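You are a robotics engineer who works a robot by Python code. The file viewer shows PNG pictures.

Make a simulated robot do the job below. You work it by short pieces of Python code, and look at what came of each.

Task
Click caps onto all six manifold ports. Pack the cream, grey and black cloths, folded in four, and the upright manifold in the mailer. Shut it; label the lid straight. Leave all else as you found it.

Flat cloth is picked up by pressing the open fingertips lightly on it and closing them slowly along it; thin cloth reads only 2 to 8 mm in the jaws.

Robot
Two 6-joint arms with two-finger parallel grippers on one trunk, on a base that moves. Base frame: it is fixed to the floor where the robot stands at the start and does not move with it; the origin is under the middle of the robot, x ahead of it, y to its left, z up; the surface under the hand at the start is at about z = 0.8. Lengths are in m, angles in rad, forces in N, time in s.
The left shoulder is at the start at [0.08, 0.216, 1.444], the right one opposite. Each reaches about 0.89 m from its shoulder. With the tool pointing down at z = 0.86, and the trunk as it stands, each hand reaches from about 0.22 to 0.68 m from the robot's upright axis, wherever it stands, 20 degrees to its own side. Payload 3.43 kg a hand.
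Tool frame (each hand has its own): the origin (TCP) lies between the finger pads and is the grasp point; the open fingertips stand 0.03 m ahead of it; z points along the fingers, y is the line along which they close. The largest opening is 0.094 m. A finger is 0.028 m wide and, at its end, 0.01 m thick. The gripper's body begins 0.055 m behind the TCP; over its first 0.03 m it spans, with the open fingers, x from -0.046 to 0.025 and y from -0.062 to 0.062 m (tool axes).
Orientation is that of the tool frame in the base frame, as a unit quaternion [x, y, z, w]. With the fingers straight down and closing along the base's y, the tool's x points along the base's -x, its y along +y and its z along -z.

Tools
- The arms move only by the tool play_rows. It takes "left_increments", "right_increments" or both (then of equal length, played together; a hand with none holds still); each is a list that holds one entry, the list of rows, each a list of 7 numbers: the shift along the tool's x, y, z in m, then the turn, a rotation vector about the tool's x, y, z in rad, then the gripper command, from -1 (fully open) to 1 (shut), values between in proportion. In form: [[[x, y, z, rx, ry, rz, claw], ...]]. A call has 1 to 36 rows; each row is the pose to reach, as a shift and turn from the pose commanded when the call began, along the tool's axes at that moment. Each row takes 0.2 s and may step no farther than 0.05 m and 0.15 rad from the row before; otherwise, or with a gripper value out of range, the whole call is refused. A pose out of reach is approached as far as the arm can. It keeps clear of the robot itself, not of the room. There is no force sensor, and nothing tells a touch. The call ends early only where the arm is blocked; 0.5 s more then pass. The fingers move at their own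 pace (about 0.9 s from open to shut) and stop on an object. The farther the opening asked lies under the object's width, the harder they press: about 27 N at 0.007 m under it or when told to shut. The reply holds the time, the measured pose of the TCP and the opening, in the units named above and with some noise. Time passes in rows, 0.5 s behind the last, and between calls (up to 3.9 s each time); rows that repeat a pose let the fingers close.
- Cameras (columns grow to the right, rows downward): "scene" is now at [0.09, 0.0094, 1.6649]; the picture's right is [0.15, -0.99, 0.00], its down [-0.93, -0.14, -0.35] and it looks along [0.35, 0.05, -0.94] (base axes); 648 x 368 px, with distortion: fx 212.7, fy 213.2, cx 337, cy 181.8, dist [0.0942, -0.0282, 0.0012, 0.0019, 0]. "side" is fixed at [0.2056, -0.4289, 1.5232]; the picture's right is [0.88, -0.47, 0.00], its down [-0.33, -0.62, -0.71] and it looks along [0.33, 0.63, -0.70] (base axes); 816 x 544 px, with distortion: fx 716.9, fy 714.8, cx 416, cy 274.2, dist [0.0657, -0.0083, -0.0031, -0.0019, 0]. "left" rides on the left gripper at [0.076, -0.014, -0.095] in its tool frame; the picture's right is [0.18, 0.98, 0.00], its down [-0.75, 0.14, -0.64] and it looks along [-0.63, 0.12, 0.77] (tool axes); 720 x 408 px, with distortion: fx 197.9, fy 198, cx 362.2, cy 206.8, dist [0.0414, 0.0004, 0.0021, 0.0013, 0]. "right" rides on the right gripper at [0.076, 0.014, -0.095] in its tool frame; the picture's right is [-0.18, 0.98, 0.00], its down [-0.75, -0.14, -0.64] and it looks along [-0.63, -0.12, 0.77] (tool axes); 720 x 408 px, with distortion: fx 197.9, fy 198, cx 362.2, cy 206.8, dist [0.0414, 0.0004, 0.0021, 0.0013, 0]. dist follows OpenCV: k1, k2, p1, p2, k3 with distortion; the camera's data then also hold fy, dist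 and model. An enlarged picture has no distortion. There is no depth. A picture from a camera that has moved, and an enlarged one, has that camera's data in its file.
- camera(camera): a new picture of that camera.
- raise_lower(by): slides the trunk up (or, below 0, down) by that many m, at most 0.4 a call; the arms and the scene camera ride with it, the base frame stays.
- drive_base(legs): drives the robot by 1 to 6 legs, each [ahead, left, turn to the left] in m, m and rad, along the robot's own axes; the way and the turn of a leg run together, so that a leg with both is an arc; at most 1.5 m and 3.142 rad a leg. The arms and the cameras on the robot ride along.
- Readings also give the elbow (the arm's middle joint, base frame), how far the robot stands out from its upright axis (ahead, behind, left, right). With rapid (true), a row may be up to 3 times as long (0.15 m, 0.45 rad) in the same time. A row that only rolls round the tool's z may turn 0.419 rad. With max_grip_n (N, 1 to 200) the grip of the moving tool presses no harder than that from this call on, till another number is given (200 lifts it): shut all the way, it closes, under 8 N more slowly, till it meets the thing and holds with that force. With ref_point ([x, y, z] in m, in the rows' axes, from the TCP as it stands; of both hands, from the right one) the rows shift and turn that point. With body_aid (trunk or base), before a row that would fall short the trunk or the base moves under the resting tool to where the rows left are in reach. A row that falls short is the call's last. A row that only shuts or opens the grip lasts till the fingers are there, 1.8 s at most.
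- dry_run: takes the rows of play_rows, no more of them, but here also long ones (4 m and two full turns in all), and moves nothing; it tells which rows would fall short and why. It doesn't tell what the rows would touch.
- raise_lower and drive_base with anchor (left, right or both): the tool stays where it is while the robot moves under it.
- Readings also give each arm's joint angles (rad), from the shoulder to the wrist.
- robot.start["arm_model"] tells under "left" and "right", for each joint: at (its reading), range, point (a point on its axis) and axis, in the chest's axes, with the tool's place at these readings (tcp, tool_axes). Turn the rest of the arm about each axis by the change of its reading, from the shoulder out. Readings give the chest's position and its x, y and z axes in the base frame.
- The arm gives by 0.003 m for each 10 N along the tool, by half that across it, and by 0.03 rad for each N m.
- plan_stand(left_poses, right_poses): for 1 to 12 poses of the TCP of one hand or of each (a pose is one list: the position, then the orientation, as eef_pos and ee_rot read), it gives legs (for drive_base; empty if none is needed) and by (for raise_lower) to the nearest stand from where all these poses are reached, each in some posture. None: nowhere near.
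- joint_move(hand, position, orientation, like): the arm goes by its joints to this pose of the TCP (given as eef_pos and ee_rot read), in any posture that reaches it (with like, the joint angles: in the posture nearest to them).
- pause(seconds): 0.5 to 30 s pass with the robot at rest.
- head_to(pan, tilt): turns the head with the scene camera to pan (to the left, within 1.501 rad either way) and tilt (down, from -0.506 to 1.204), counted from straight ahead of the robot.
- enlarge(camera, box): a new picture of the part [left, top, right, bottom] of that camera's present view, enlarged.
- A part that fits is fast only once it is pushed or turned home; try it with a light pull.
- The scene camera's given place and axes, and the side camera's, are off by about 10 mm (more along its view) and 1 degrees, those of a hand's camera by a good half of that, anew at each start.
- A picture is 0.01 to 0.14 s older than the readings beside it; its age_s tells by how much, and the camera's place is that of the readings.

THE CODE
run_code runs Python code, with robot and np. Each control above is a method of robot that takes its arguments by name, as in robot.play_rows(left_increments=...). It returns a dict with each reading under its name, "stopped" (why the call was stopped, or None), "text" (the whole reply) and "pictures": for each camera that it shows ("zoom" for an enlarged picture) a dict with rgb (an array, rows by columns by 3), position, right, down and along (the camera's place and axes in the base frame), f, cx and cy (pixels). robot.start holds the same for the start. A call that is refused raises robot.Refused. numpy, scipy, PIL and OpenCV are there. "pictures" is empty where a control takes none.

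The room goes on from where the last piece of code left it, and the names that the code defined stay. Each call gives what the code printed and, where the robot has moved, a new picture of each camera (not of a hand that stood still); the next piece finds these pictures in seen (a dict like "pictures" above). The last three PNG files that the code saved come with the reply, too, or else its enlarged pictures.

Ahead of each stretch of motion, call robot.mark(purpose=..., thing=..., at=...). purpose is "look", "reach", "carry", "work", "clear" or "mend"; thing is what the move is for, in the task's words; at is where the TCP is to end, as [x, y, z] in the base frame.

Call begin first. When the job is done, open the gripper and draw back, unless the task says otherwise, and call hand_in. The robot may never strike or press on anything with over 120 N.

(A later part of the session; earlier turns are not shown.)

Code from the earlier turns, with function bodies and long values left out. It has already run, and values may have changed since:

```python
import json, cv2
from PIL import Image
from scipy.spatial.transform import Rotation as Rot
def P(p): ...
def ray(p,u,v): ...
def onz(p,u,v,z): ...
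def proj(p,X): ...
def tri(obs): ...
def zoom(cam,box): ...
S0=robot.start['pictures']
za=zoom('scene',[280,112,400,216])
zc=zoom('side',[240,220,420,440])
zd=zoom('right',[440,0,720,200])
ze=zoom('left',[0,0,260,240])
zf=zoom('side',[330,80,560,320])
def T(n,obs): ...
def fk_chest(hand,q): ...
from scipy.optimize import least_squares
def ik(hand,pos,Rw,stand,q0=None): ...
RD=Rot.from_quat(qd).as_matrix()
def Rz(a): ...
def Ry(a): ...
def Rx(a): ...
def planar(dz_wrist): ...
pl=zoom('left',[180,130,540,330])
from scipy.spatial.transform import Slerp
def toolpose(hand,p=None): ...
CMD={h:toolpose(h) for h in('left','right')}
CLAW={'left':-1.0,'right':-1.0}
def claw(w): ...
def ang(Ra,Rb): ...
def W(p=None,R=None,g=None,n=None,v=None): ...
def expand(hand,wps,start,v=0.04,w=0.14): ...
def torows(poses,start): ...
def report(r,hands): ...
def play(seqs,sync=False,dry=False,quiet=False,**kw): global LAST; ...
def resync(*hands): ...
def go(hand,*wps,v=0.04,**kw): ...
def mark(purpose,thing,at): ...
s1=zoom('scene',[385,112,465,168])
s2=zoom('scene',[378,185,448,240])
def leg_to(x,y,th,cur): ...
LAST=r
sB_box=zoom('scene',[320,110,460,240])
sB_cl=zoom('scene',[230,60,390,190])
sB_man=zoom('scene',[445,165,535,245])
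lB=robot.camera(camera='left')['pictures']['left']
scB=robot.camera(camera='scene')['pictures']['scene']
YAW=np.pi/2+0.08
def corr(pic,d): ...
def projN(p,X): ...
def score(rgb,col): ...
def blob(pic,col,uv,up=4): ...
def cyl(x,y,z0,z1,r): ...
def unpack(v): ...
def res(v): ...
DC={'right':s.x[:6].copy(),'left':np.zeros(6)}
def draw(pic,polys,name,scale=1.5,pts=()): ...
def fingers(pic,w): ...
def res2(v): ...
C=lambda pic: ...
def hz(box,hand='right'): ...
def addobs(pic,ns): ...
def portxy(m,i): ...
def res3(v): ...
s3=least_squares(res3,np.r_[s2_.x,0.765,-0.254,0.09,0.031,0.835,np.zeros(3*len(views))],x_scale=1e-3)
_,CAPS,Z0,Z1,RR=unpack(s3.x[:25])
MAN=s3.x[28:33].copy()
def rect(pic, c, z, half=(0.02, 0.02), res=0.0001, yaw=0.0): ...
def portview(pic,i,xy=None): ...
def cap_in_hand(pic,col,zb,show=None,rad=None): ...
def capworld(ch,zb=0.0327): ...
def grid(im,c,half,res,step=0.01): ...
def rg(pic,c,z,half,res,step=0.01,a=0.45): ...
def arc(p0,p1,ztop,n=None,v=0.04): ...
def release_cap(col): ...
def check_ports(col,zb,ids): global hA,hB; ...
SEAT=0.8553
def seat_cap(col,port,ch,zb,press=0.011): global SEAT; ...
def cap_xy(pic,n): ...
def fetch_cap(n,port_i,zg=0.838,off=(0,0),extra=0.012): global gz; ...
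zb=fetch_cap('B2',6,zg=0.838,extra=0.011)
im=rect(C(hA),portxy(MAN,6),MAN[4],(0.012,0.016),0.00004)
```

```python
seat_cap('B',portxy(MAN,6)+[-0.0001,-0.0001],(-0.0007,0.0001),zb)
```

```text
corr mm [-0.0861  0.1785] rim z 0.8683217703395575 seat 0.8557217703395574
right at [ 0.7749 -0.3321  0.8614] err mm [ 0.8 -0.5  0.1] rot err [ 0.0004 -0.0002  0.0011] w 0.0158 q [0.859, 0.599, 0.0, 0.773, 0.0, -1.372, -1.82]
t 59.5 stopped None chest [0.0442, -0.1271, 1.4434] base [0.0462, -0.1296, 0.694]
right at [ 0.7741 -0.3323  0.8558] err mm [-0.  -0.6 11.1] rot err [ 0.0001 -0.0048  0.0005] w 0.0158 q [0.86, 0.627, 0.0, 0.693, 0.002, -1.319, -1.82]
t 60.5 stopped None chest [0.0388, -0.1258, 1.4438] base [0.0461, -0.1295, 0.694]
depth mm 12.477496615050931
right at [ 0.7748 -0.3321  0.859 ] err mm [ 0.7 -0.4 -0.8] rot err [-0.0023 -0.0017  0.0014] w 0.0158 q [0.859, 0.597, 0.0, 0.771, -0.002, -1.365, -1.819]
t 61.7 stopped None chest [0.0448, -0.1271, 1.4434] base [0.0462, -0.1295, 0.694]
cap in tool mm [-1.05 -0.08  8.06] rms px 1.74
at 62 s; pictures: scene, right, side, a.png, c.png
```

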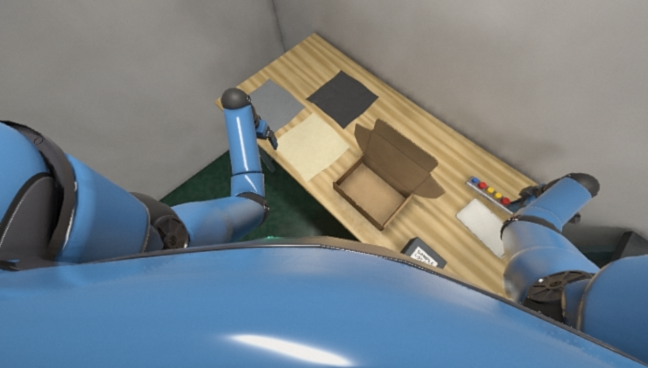

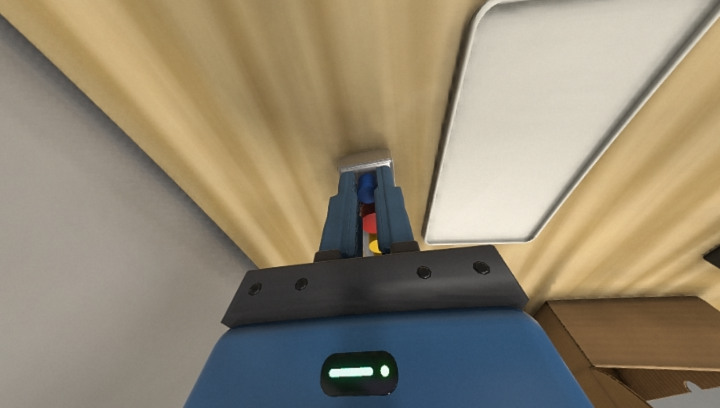

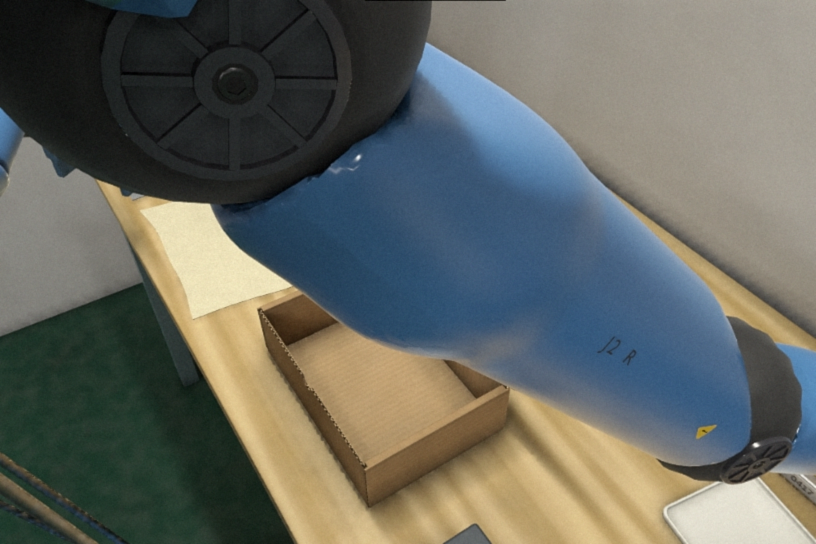

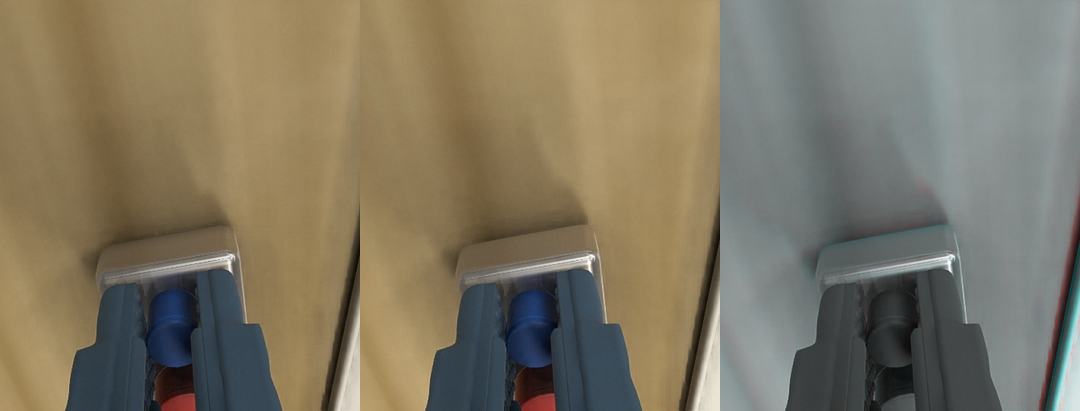

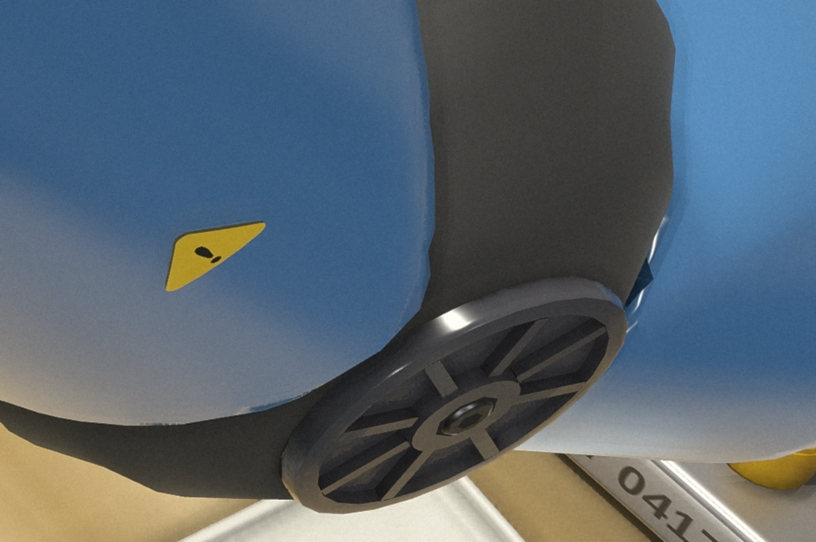

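```python
sdz=zoom('side',[616,370,816,544])
def corrc(pic,d):
    Rc=np.c_[pic['right'],pic['down'],pic['along']]; R2=Rc@Rot.from_rotvec(d[3:6]).as_matrix()
    q=dict(pic); q.update(position=pic['position']+Rc@d[:3],right=R2[:,0],down=R2[:,1],along=R2[:,2]); return q
sdF=S0['side']; scA=S0['scene']; lA=S0['left']; rA=S0['right']
for q_ in (za,s1,s2,scA,sB_box,sB_cl,sB_man,scB): q_['hand']='scene'
for q_ in (zc,zf,sdF,sdz): q_['hand']='side'
for q_ in (lA,ze,pl,lB): q_['hand']='left'
for q_ in (rA,zd): q_['hand']='right'
M0=s3.x[28:33]; _,C0,_,_,_=unpack(s3.x[:25])
KN=[]
for pic,L in ((s1,[(160,65),(204,68),(250,70),(295,73),(341,76),(388,78)]),(sB_man,[(264,74),(298,96),(330,120),(363,144),(396,169),(430,194)]),(sdz,[(569,107),(643,169),(717,234),(796,300)])):
    for i,uv in enumerate(L): KN.append((pic,np.r_[portxy(M0,i+1),M0[4]],uv))
for pic,L in ((s1,dict(R1=(348,266),Y1=(242,268),B1=(243,208))),(sB_man,dict(B1=(253,204),Y1=(222,239),R1=(299,292))),(sdz,dict(Y1=(398,456),B1=(498,397),B2=(590,465)))):
    for n,uv in L.items(): KN.append((pic,np.r_[C0[n],0.8207],uv))
FE=dict(
 BLt=[(zc,545,85),(za,203,163),(ze,222,182),(sB_box,252,125)],BLf=[(zc,552,190),(za,216,193),(sB_box,248,151)],
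 FLt=[(zc,232,218),(za,181,313),(sB_box,164,206)],FRt=[(za,424,331),(sB_box,308,341),(sdF,366,466)],
 BRt=[(zd,303,288),(za,427,178),(sB_box,394,239),(sdF,508,387)],crL=[(zf,274,148),(za,191,76),(sB_box,277,57)],crR=[(zf,570,422),(za,442,92),(sB_box,442,183)],
 wL=[(zf,207,131),(za,124,88),(sB_box,231,37)],wR=[(za,509,113),(sB_box,484,234),(rA,601,385),(sdF,562,337),(s1,112,211),(sB_man,135,127)],
 cBR=[(zc,507,83),(za,143,171),(ze,495,201),(sB_cl,440,245),(sB_box,214,104),(lB,80,167)],cFR=[(zc,75,243),(sB_cl,311,350),(sB_box,87,207)],
 cBL=[(sdF,301,162),(zf,80,183),(sB_cl,332,147),(pl,652,49)],cFL=[(sdF,141,211),(lB,372,182)],
 kFR=[(ze,624,278),(pl,364,73),(za,86,135),(sB_cl,421,194)],kFL=[(sB_cl,308,109),(lA,556,177),(zf,62,116)],kBL=[(sB_cl,412,26),(zf,342,20)],kBR=[(sB_cl,523,102),(zf,537,169)],
 gBR=[(sB_cl,311,130),(lA,547,153),(zf,48,152)],gBL=[(sB_cl,206,52),(scA,156,150)],gFR=[(sdF,133,198),(lB,387,194)])
FL=[(pl,0.0941,-1,(226,49))]
fn=list(FE)
def CC(pic,D):
    h=pic['hand']; return corr(pic,D[h]) if h in('left','right') else corrc(pic,D[h])
def res4(v):
    D=dict(scene=v[:6],side=v[6:12],left=v[12:18],right=DC['right']); zt=v[18]; X=v[19:].reshape(-1,3)
    out=[v[:3]/0.012,v[3:6]/0.015,v[6:9]/0.012,v[9:12]/0.015,v[12:15]/0.006,v[15:18]/0.009]
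    for pic,P3,uv in KN: out.append((projN(CC(pic,D),P3)-uv)/1.5)
    for n,x in zip(fn,X):
        for pic,u,v_ in FE[n]: out.append((projN(CC(pic,D),x)-[u,v_])/(1.0 if n[0] in 'ckg' and n[1]!='r' else 2.0))
        if n[0] in 'ckg' and n[1]!='r': out.append([(x[2]-zt)/0.0005])
    for pic,w,sg,uv in FL:
        pt,R=toolpose('left',pic); out.append((projN(CC(pic,D),pt+R@[0.0134,sg*(w/2+0.0008),0.0296])-uv)/1.0)
    return np.concatenate(out)
X0=np.array([tri(FE[n])[0] for n in fn])
s4=least_squares(res4,np.r_[np.zeros(18),0.801,X0.ravel()],x_scale=1e-3,loss='soft_l1')
DC.update(scene=s4.x[:6],side=s4.x[6:12],left=s4.x[12:18]); print(DC,s4.x[18],np.sqrt(np.mean(s4.fun**2)))
C=lambda pic: CC(pic,DC)
PT=dict(zip(fn,s4.x[19:].reshape(-1,3)))
for n in fn: print(n,PT[n],[np.round(np.linalg.norm(projN(C(p_),PT[n])-[u,v_]),1).item() for p_,u,v_ in FE[n]])
print('wall',[onz(C(scB),u,v,0)[:2] for u,v in((160,200),(228,148))],'table',[onz(C(scB),u,v,0.8)[:2] for u,v in((216,103),(315,32),(574,207),(330,212))],onz(C(sB_cl),52,122,0.8))
```

```text
{'right': array([ 0.0102, -0.0015, -0.0055,  0.0076, -0.0067, -0.0031]), 'left': array([ 0.002 , -0.0013,  0.0054, -0.0002, -0.016 , -0.004 ]), 'scene': array([ 0.0044, -0.0106,  0.0107,  0.0093,  0.0013, -0.0139]), 'side': array([ 0.0024,  0.0033,  0.0084, -0.0024, -0.01  , -0.0035])} 0.8002195312525683 0.6652248504869515
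BLt [0.4839 0.1935 0.8783] [1.1, 0.6, 0.8, 1.3]
BLf [0.4825 0.1866 0.8053] [0.3, 0.4, 0.7]
FLt [0.3072 0.1784 0.8793] [0.2, 0.5, 0.3]
FRt [ 0.3299 -0.0761  0.8827] [0.4, 3.5, 3.1]
BRt [ 0.5085 -0.0582  0.8792] [0.4, 1.0, 1.1, 1.2]
crL [0.4852 0.1826 1.053 ] [0.1, 0.2, 0.3]
crR [ 0.5081 -0.0479  1.053 ] [0.0, 0.4, 0.5]
wL [0.4782 0.2513 1.0244] [1.0, 0.8, 1.3]
wR [ 0.5145 -0.1166  1.023 ] [0.9, 1.3, 0.9, 0.7, 1.3, 0.7]
cBR [0.4992 0.2822 0.8003] [0.3, 1.5, 0.7, 0.8, 0.7, 0.4]
cFR [0.238  0.2757 0.8002] [0.1, 0.2, 0.3]
cBL [0.4888 0.5424 0.8002] [1.6, 0.3, 0.5, 0.3]
cFL [0.227  0.5327 0.8002] [0.4, 0.3]
kFR [0.538  0.3725 0.8002] [0.9, 0.2, 3.9, 1.5]
kFL [0.5082 0.6314 0.8003] [0.6, 1.6, 0.9]
kBL [0.7683 0.6583 0.8002] [0.8, 0.4]
kBR [0.799  0.4    0.8002] [0.8, 0.4]
gBR [0.4816 0.592  0.8002] [1.0, 0.6, 0.4]
gBL [0.4464 0.8528 0.8002] [0.5, 1.4]
gFR [0.2228 0.565  0.8003] [1.7, 0.7]
wall [array([-0.5887,  1.2002]), array([0.0326, 1.2769])] table [array([0.1618, 0.8836]), array([0.8368, 0.9599]), array([ 0.9714, -0.4867]), array([0.232 , 0.1106])] [0.1585 0.8922 0.8   ]
at 62 s; pictures: 228_zoom.png
```

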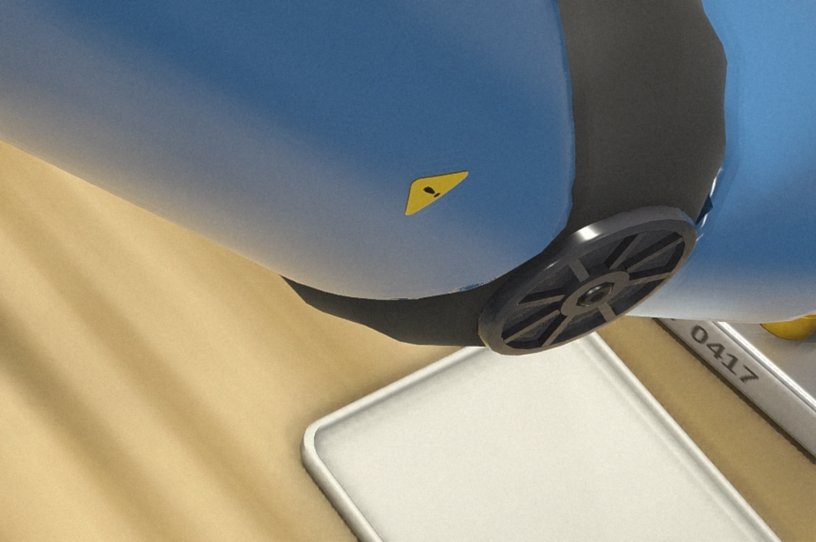

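```python
print('leg',onz(C(sdF),188,385,0),onz(C(lB),407,133,0))
T('stand back-left top',[(C(s2),204,47),(C(sB_box),398,361),(C(sdF),475,524)])
cur=LAST['robot x, y, heading']; lg=leg_to(0.02,0.50,0.094,cur); print(lg)
rel=Rz(-cur[2])[:2,:2]@(np.array([0.52,-0.32])-cur[:2])
for s_ in np.linspace(0,1,11):
    t=lg[2]*s_+1e-9; V=np.array([[np.sin(t)/t,-(1-np.cos(t))/t],[(1-np.cos(t))/t,np.sin(t)/t]])
    b=np.array(cur[:2])+Rz(cur[2])[:2,:2]@V@(np.array(lg[:2])*s_); print(round(s_,1),b,b+Rz(cur[2]+t)[:2,:2]@rel)
```

```text
leg [ 0.1973  0.8415 -0.    ] [0.2068 0.8475 0.    ]
stand back-left top [ 0.4001 -0.1712  0.8693] [0.0028 0.0038 0.0012]
[0.2207595515225897, 0.6002899874241776, -0.6]
0.0 [ 0.0462 -0.1295] [ 0.52 -0.32]
0.1 [ 0.0266 -0.0686] [ 0.4881 -0.2872]
0.2 [ 0.0107 -0.0067] [ 0.4583 -0.2525]
0.3 [-0.0015  0.0561] [ 0.4305 -0.2162]
0.4 [-0.0099  0.1195] [ 0.405  -0.1782]
0.5 [-0.0145  0.1833] [ 0.3819 -0.1387]
0.6 [-0.0152  0.2472] [ 0.3611 -0.098 ]
0.7 [-0.0121  0.3111] [ 0.3428 -0.056 ]
0.8 [-0.0052  0.3747] [ 0.3271 -0.0131]
0.9 [0.0055 0.4377] [0.314  0.0307]
1.0 [0.02 0.5 ] [0.3035 0.0752]
at 62 s; pictures: none, as the robot has not moved
```

```python
p_=CMD['right'][0]; mark('clear','blue cap',[0.52,-0.32,0.96])
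go('right',W([p_[0],p_[1],SEAT],n=1),W(g=claw(0.026),n=1),W([p_[0],p_[1],0.877],n=1),W([p_[0]-0.02,p_[1],0.905],n=1),W([0.68,-0.328,0.94],Rz(YAW+0.15)@RD,claw(0.04)),W([0.52,-0.32,0.96],Rz(YAW+0.55)@RD,claw(0.05)))
manz=zoom('scene',[450,165,540,235]); manz['hand']='scene'
mans=zoom('side',[700,380,816,500]); mans['hand']='side'
lab_r=hz([380,100,720,330])
mark('reach','cream cloth',[0.3035,0.075,0.96])
r=robot.drive_base(legs=[leg_to(0.02,0.50,0.094,LAST['robot x, y, heading'])]); LAST=r; print(r['text']); resync('left','right')
```

```text
right at [ 0.5196 -0.3204  0.9603] err mm [-0.4 -0.4  0.3] rot err [-0.0045 -0.0024  0.0024] w 0.05 q [0.963, -0.161, 0.0, 2.115, -0.003, -1.953, -2.478]
t 65.5 stopped None chest [0.0435, -0.1269, 1.4434] base [0.0462, -0.1295, 0.694]
t: 69.3
left_eef_pos: [0.4664, 0.9216, 0.9457]
left_ee_rot: [-0.05, 0.999, 0.0, 0.0]
left_gripper_width: 0.0941
left_joint angles: [0.351, 0.237, 0.0, 1.607, 0.0, -1.845, -0.353]
left_elbow: [0.183, 0.785, 1.1]
right_eef_pos: [0.303, 0.0832, 0.9592]
right_ee_rot: [0.722, -0.692, 0.0, 0.0]
right_gripper_width: 0.05
right_joint angles: [0.965, -0.159, 0.0, 2.115, -0.002, -1.955, -2.477]
right_elbow: [0.103, 0.319, 1.08]
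trunk travel left (down, up): [-0.775, 0.065]
robot x, y, heading: [0.0131, 0.5126, 0.105]
stands out: [0.54, 0.4, 0.43, 0.56]
chest position: [0.0154, 0.5079, 1.4434]
chest axes: [[0.995, 0.1, 0.0003], [-0.1, 0.995, 0.0015], [-0.0001, -0.0015, 1.0]]
head pan, tilt: [0.155, 1.211]
at 69 s; pictures: scene, right, left, side, 231_zoom.png, 232_zoom.png, 233_zoom.png
```

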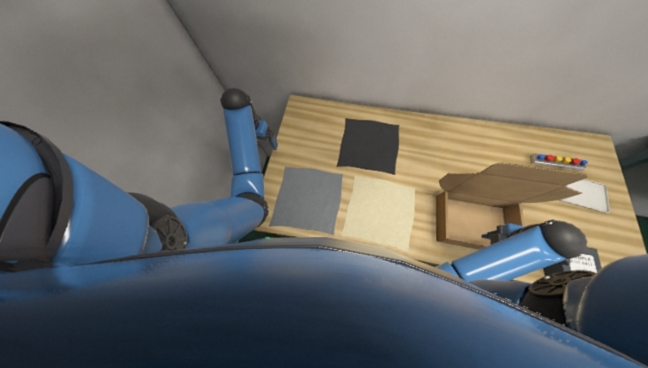

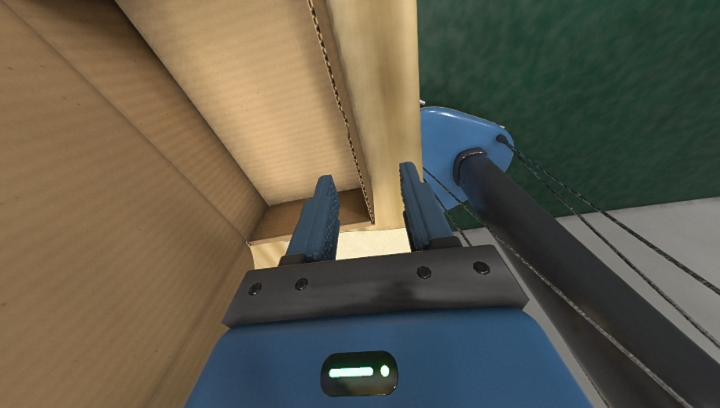

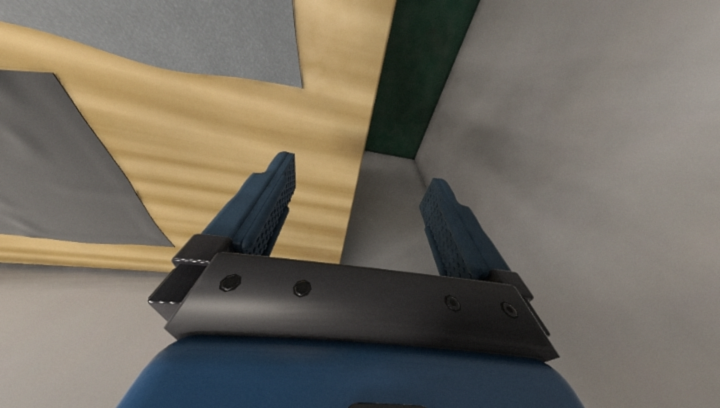

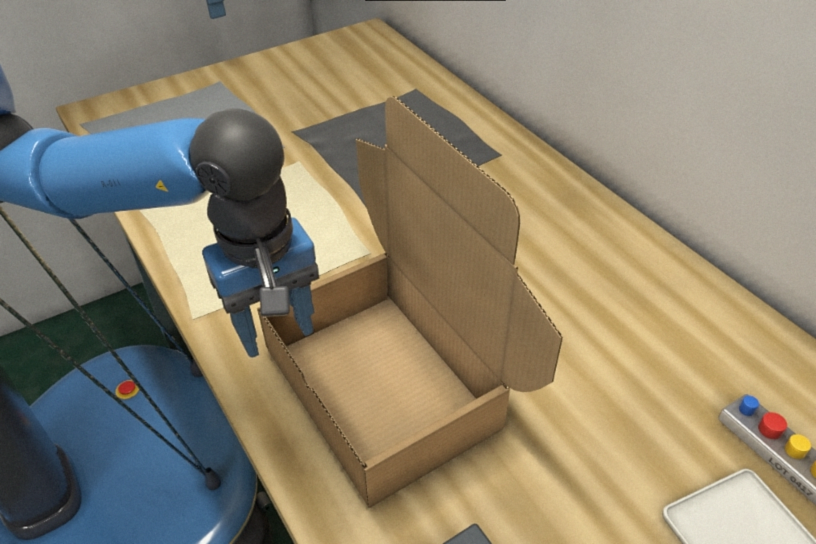

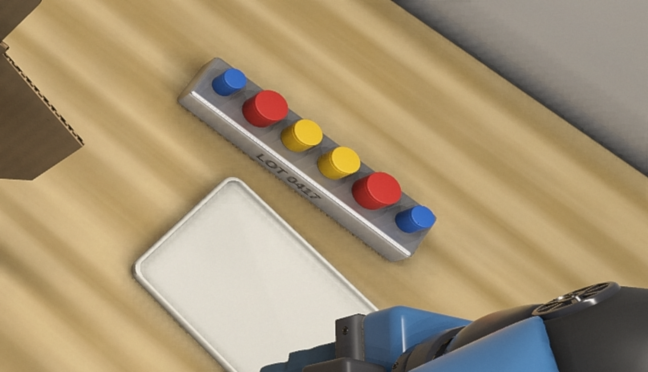

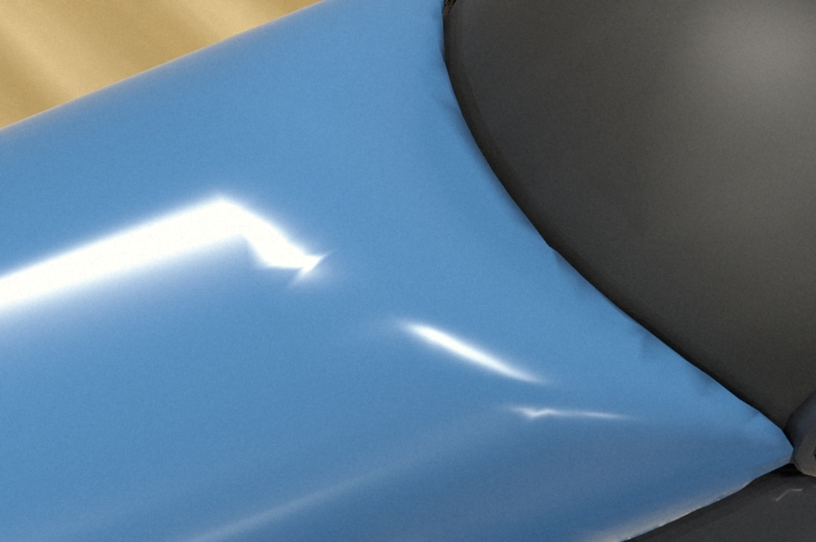

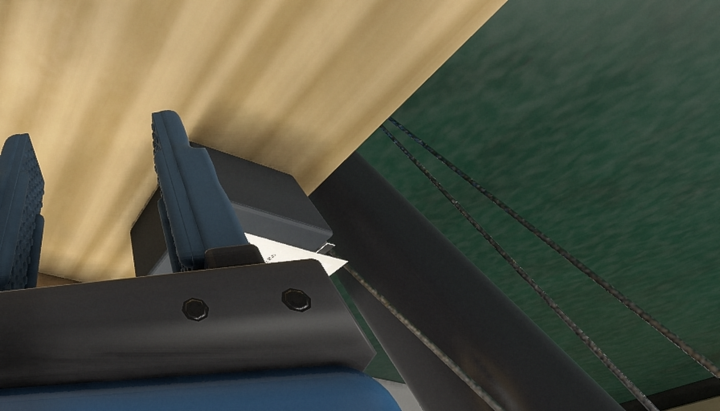

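```python
def sz(cam,box):
    z=zoom(cam,box); z['hand']=cam; return z
def full(cam):
    z=robot.camera(camera=cam)['pictures'][cam]; z['hand']=cam; return z
mans=sz('side',[700,380,816,500]); Image.fromarray(mans['rgb']).save('b.png')
cl=sz('scene',[260,105,430,255]); Image.fromarray(cl['rgb']).save('c.png')
Image.fromarray(rg(C(cl),(0.5,0.56),0.80,(0.32,0.33),0.0007,0.05,0.35)).save('a.png')
```

```text
at 69 s; pictures: b.png, c.png, a.png
```

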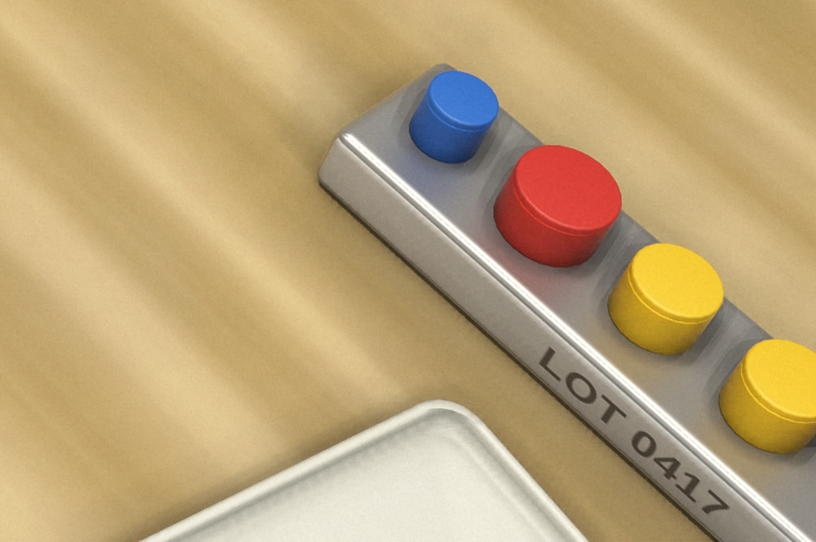

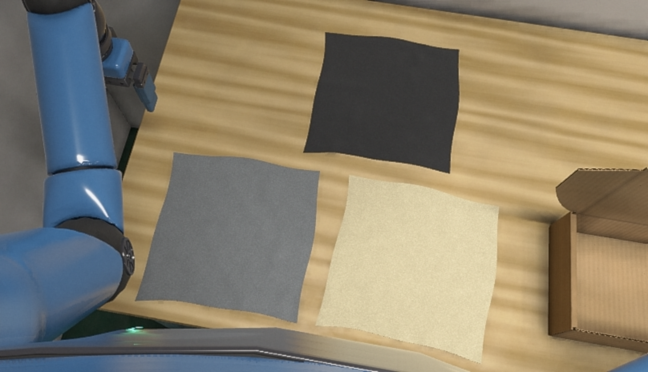

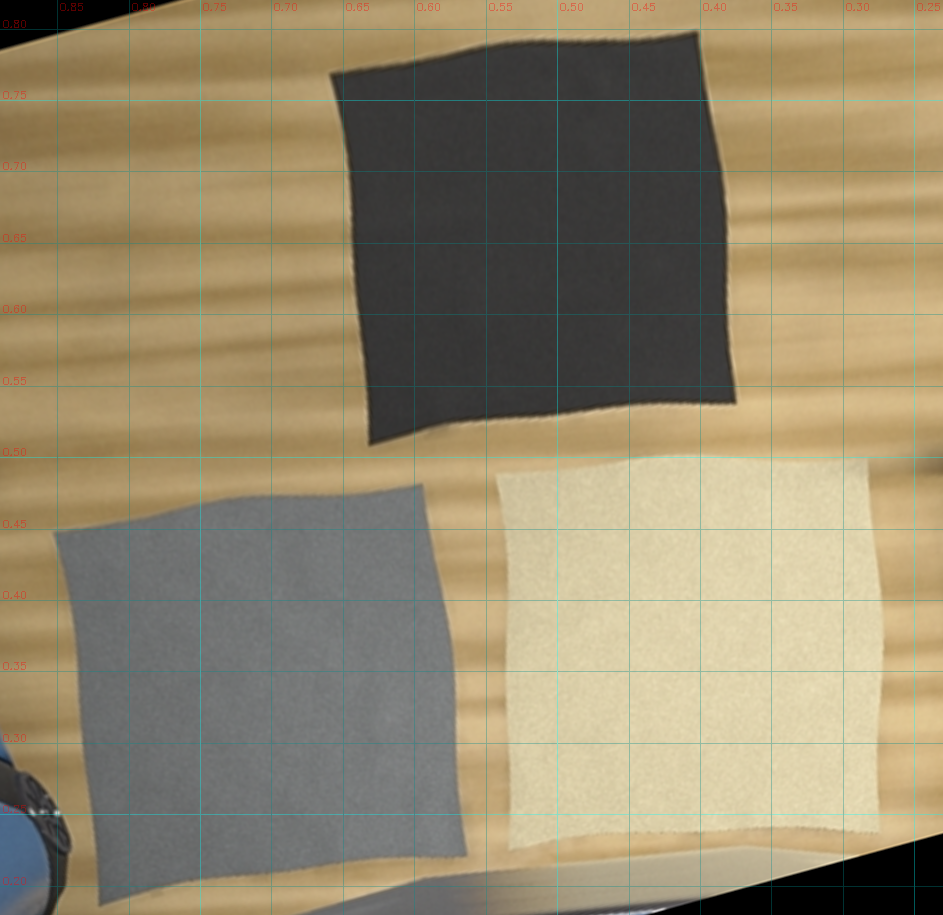

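```python
from scipy.interpolate import PchipInterpolator
def smooth(hand,keys,n,g=None,start=None):
    """n rows along a smooth curve through keys [(pos,R or None)], evenly by path length, eased at both ends"""
    p0,R0=start or CMD[hand]; Ps=[p0]+[np.array(k[0],float) for k in keys]; Rs=[R0]
    for k in keys: Rs.append(k[1] if len(k)>1 and k[1] is not None else Rs[-1])
    d=np.array([max(np.linalg.norm(Ps[i+1]-Ps[i]),0.33*ang(Rs[i],Rs[i+1]),1e-4) for i in range(len(keys))]); s=np.r_[0,np.cumsum(d)]
    f=PchipInterpolator(s,np.array(Ps)); sl=Slerp(s,Rot.from_matrix(np.array(Rs)))
    wgt=np.ones(n); 
    if n>3: wgt[0]=0.6; wgt[-1]=0.45; wgt[-2]=0.85
    u=np.clip(np.cumsum(wgt)/wgt.sum()*s[-1],0,s[-1]); g0=CLAW[hand]; g1=g0 if g is None else g
    return [(f(x),sl(x).as_matrix(),g0+(g1-g0)*min(1,(i+1)/max(1,n-2))) for i,x in enumerate(u)]
def steps(seq,start):
    P_=[start[0]]+[s[0] for s in seq]; R_=[start[1]]+[s[1] for s in seq]
    return max(np.linalg.norm(P_[i+1]-P_[i]) for i in range(len(seq))),max(ang(R_[i],R_[i+1]) for i in range(len(seq)))
def plan(keys,g=None,v=0.045,w=0.14,nmin=1):
    g=g or {}
    for n in range(nmin,200):
        seqs={h:smooth(h,k,n,g.get(h)) for h,k in keys.items()}
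        if all(a<=v and b<=w for a,b in (steps(seqs[h],CMD[h]) for h in seqs)): return seqs
def pinch_pose(c,yaw,half=0.078):
    e=np.array([-np.sin(yaw),np.cos(yaw)])
    return dict(left=(np.array(c)+half*e,Rz(yaw-np.pi/2)@RD),right=(np.array(c)-half*e,Rz(yaw+np.pi/2)@RD))
PP=pinch_pose((0.3655,0.406),0.03)
seqs=plan(dict(left=[([0.39,0.58,0.92],Rz(-1.3)@RD),([*PP['left'][0],0.865],PP['left'][1]),([*PP['left'][0],0.84],)],
               right=[([0.345,0.24,0.945],PP['right'][1]),([*PP['right'][0],0.875],),([*PP['right'][0],0.84],)]),g=dict(left=claw(0.05),right=claw(0.05)))
play(seqs,dry=True);
STAND=(0.0131,0.5126,0.105,1.4434)
for nm,c,yw in (('cream',(0.3655,0.406),0.03),('grey',(0.3405,0.709),0.12),('black',(0.658,0.515),0.11)):
    pp=pinch_pose(c,yw)
    r=robot.dry_run(**{h+'_increments':[torows([(np.r_[pp[h][0],z],pp[h][1],0) for z in (0.95,0.83)],CMD[h])] for h in pp}); print(nm,r['text'])
```

```text
dry 18 right hand would fall short: row 4, 5, 6, 7, 8, 9, 10, 11, 12, 13, 14, 15, 16, 17, 18 (row 4: the arm would meet the robot's body; short by 0.011 m and 0.0 rad; another posture of the arm reaches the last pose; with body_aid the robot looks for a place from which the rows are in reach)
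cream right hand would fall short: row 1, 2 (row 1: the arm would meet the robot's body; short by 0.194 m and 0.0 rad; another posture of the arm reaches the last pose; with body_aid the robot looks for a place from which the rows are in reach)
grey right hand would fall short: row 1, 2 (row 1: the arm would meet the robot's body; short by 0.512 m and 0.07 rad; another posture of the arm reaches the last pose; with body_aid the robot looks for a place from which the rows are in reach)
black left hand would fall short: row 2 (row 2: the arm is stretched; short by 0.066 m and 0.0 rad; the last pose is in reach with the trunk moved by -0.2 m; with body_aid the robot looks for a place from which the rows are in reach)
right hand would fall short: row 2 (row 2: the arm is stretched; short by 0.024 m and 0.0 rad; the last pose is in reach with the trunk moved by -0.15 m; with body_aid the robot looks for a place from which the rows are in reach)
at 69 s; pictures: scene, side
```

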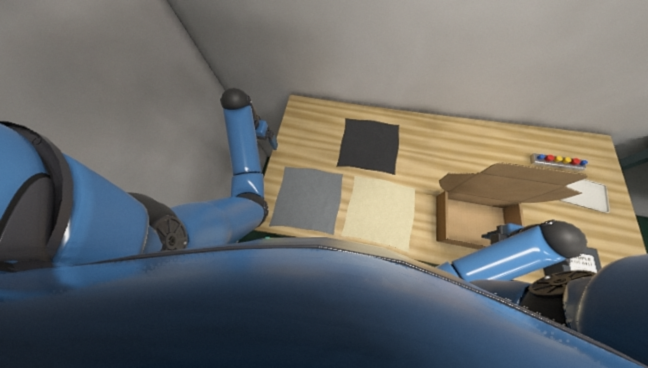

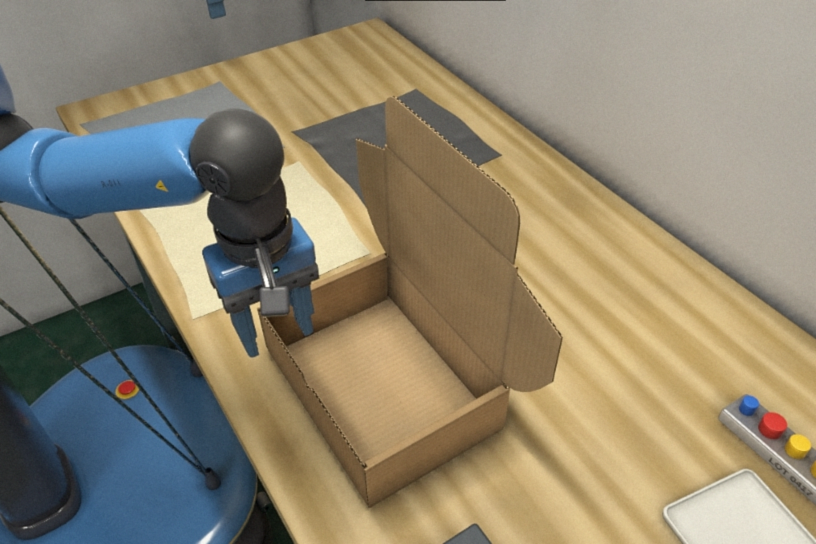

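```python
def dry1(hand,poses):
    r=robot.dry_run(**{hand+'_increments':[torows([(np.array(p,float),R,0) for p,R in poses],CMD[hand])]}); return r['text']
bx,by,th,_=STAND
sh=np.array([bx,by])+Rz(th)[:2,:2]@[0.08,-0.216]
for z in (0.83,0.95):
    for az in (-0.6,-0.3,0,0.3,0.6,0.9):
        d=np.array([np.cos(az+th),np.sin(az+th)]); R_=Rz(np.pi/2+0.03)@RD
        d0=np.array([np.cos(-0.96+th),np.sin(-0.96+th)])
        rad=np.arange(0.50,0.16,-0.02)
        t=dry1('right',[([*(sh+0.5*d0),0.95],R_),([*(sh+0.5*d),0.95],R_)]+[([*(sh+x*d),z],R_) for x in rad])
        import re
        m=re.search(r'row (\d+): ([^;]*)',t)
        print(z,az,(round(rad[max(0,int(m.group(1))-3)],2),m.group(1),m.group(2)) if m else t)
```

```text
0.83 -0.6 (np.float64(0.24), '16', "the arm would meet the robot's body")
0.83 -0.3 every row is in reach
0.83 0 every row is in reach
0.83 0.3 every row is in reach
0.83 0.6 every row is in reach
0.83 0.9 every row is in reach
0.95 -0.6 (np.float64(0.24), '16', "the arm would meet the robot's body")
0.95 -0.3 every row is in reach
0.95 0 every row is in reach
0.95 0.3 every row is in reach
0.95 0.6 every row is in reach
0.95 0.9 every row is in reach
at 69 s; pictures: scene, side
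```

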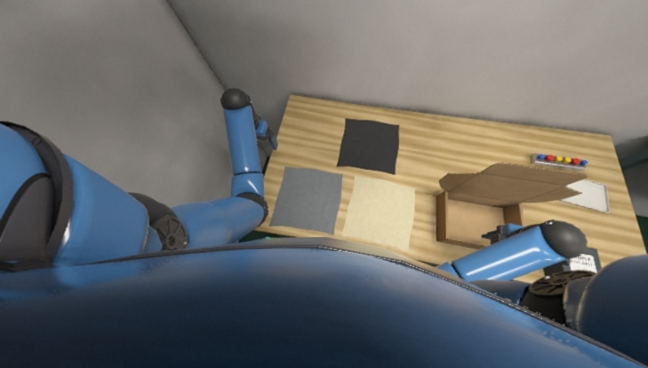

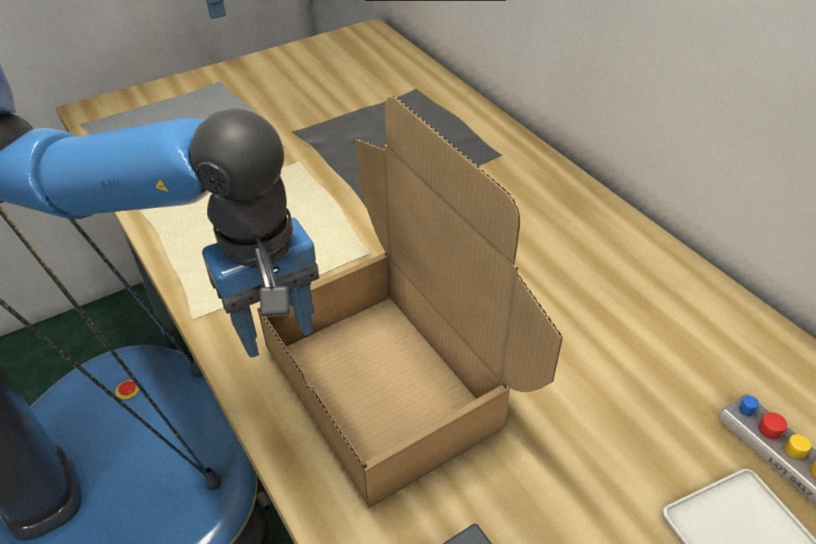

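```python
def tipseq(hand,PPh,keys,g):
    """keys: (dx,dy,ztip,tilt) offsets of the fingertip point from the pinch point; tilt>0: fingers point ahead"""
    out=[]
    for dx,dy,z,tl in keys:
        R=Ry(-tl)@PPh[1]; out.append((np.r_[PPh[0]+[dx,dy],z]-R@[0,0,0.03],R,g))
    return out
seqs=plan(dict(left=[([0.39,0.58,0.92],Rz(-1.3)@RD),([*PP['left'][0],0.865],PP['left'][1]),([*PP['left'][0],0.838],)],
               right=[([0.37,0.16,0.955],Rz(1.62)@RD),([0.385,0.26,0.94],PP['right'][1]),([*PP['right'][0],0.875],),([*PP['right'][0],0.838],)]),g=dict(left=claw(0.05),right=claw(0.05)))
fold=[(0,0,0.8,0),(0.02,0,0.86,0),(0.075,0.005,0.93,0.1),(0.04,0.005,0.89,0.2),(0,0.005,0.85,0.3),(-0.04,0.005,0.812,0.35),(-0.06,0.005,0.86,0.35)]
t=play({h:seqs[h]+tipseq(h,PP[h],fold,1) for h in seqs},dry=True)['text']
if 'every row' in t:
    mark('reach','cream cloth',[*PP['right'][0],0.829])
    for h in seqs: seqs[h]+=[(np.r_[PP[h][0],z],PP[h][1],claw(0.05)) for z in (0.832,0.8295,0.8295)]
    play(seqs)
    pr=hz([280,110,460,260]); plf=hz([270,110,450,260],'left')
```

```text
dry 25 left hand would fall short: row 25 (row 25: the arm would meet the robot's body; short by 0.023 m and 0.0 rad; no clear posture reaches the last pose from here; it does with the base -0.1 m ahead and 0.0 to the left; it does with the tool turned by [0.0, 0.262, 0.0] rad about the base axes; with body_aid the robot looks for a place from which the rows are in reach)
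at 69 s; pictures: scene, side
```

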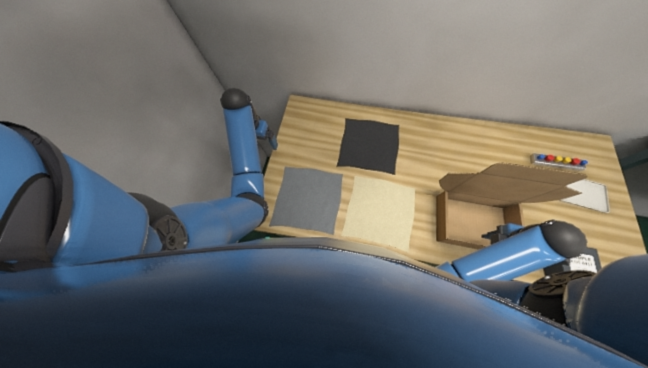

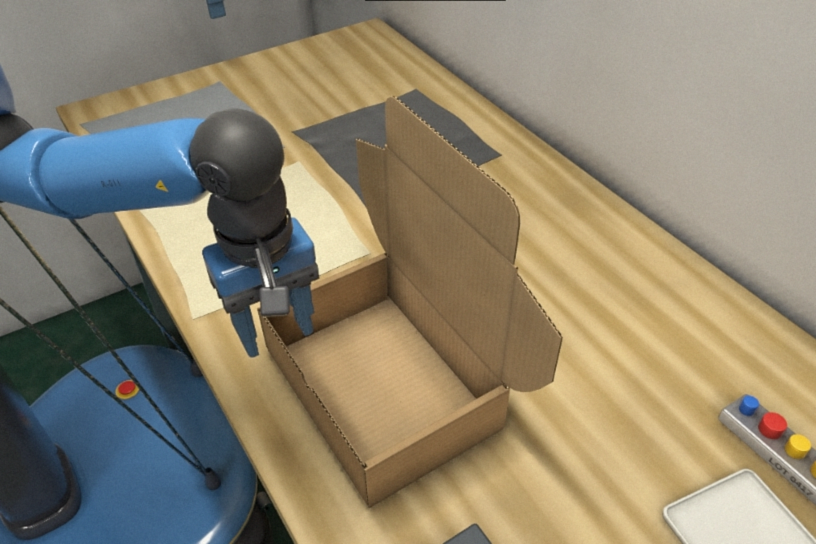

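```python
mark('reach','cream cloth',[*PP['right'][0],0.829])
for h in seqs: seqs[h]=list(seqs[h])+[(np.r_[PP[h][0],z],PP[h][1],claw(0.05)) for z in (0.832,0.8295,0.8295)]
play(seqs)
pr=hz([280,110,460,260]); plf=hz([270,110,450,260],'left')
```

```text
left at [0.3638 0.4855 0.831 ] err mm [0.6 1.5 1.5] rot err [-0.0021 -0.001   0.0005] w 0.05 q [-0.803, 0.079, 0.0, 1.454, 0.002, -1.531, -0.838]
right at [0.3678 0.3296 0.8319] err mm [0.  1.5 2.4] rot err [-0.0057 -0.0002  0.0025] w 0.0498 q [-0.007, -0.278, 0.0, 1.81, -0.005, -1.534, -1.496]
t 73.7 stopped None chest [0.0151, 0.5104, 1.4436] base [0.0131, 0.5128, 0.107]
at 74 s; pictures: scene, right, left, side, 263_zoom.png, 264_zoom.png
```

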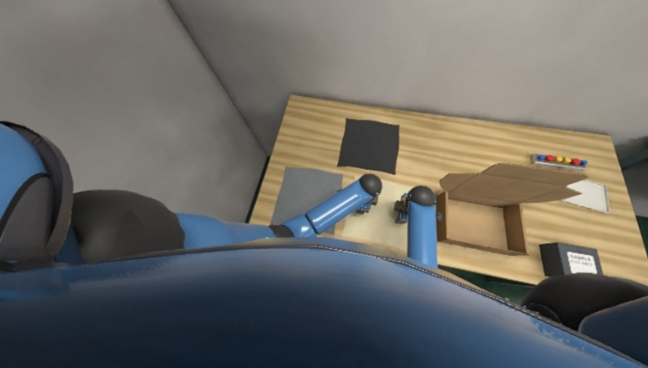

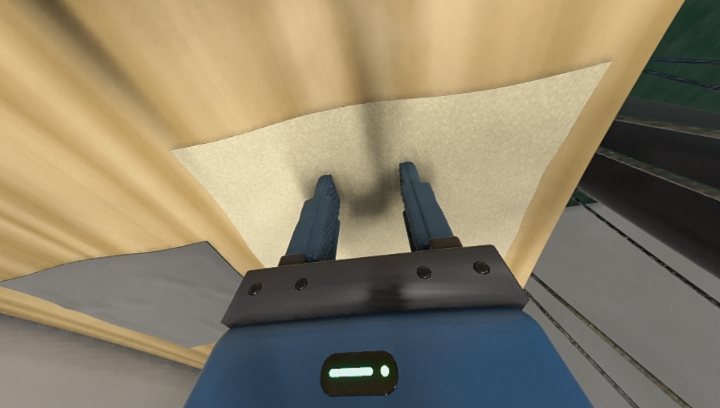

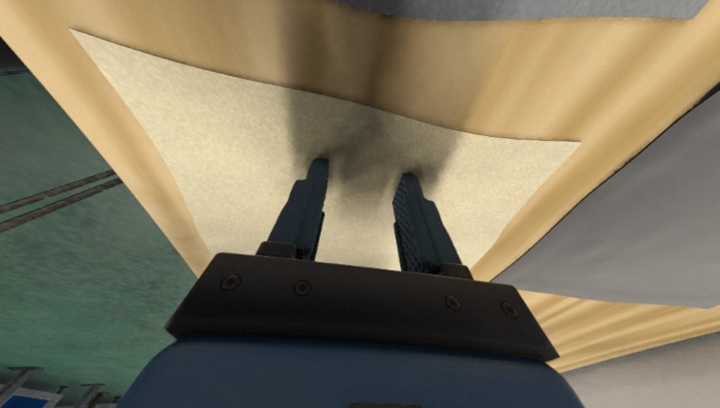

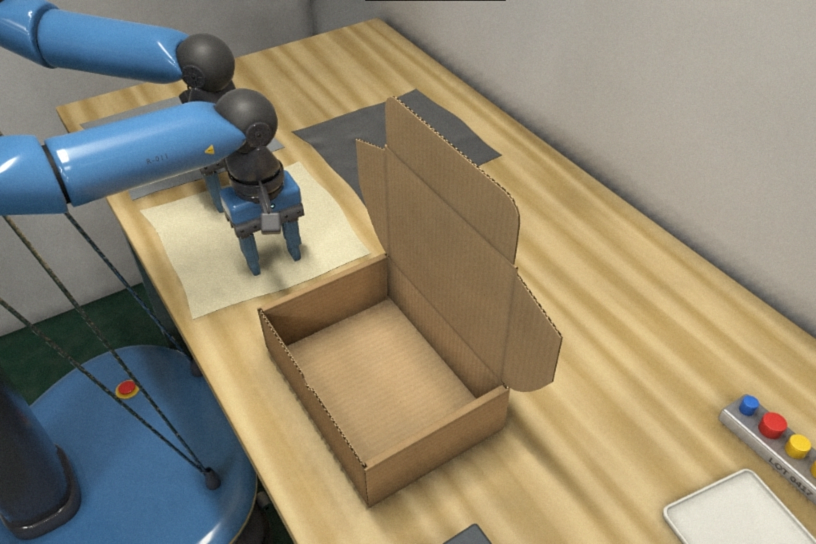

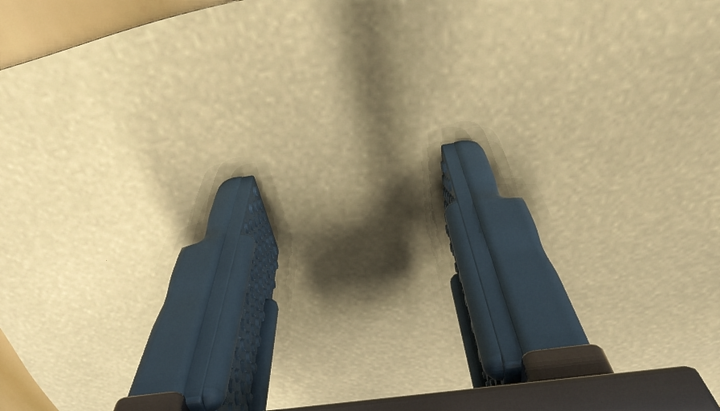

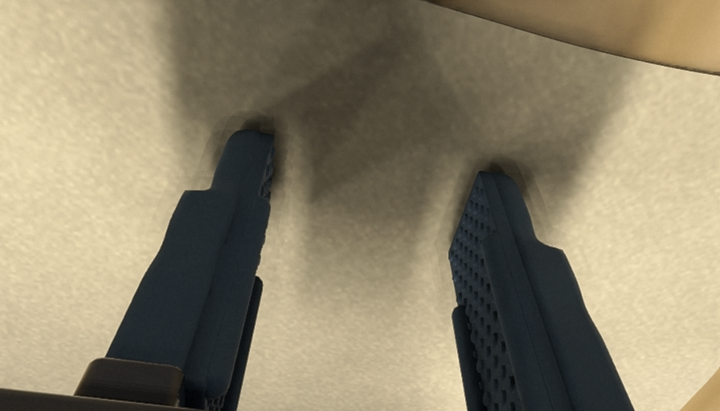

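```python
def close_slow(hands,w0,n=6,**kw):
    return play({h:[(CMD[h][0],CMD[h][1],claw(w)) for w in np.linspace(w0,0,n+1)[1:]] for h in hands},**kw)
mark('work','cream cloth',CMD['right'][0])
close_slow(['left','right'],0.05)
pr=hz([280,80,460,260]); plf=hz([270,80,450,260],'left'); sv=sz('side',[120,130,390,330])
```

```text
left at [0.3638 0.4852 0.831 ] err mm [0.6 1.2 1.5] rot err [-0.0007 -0.0034 -0.0012] w 0.0025 q [-0.805, 0.079, 0.0, 1.454, -0.002, -1.531, -0.836]
right at [0.3683 0.3304 0.8321] err mm [0.5 2.4 2.6] rot err [-0.0031  0.0004  0.0031] w 0.0027 q [-0.009, -0.276, 0.0, 1.812, -0.003, -1.538, -1.496]
t 78.6 stopped None chest [0.015, 0.5103, 1.4434] base [0.0132, 0.5128, 0.107]
at 79 s; pictures: scene, right, left, side, 269_zoom.png, 270_zoom.png, 271_zoom.png
```

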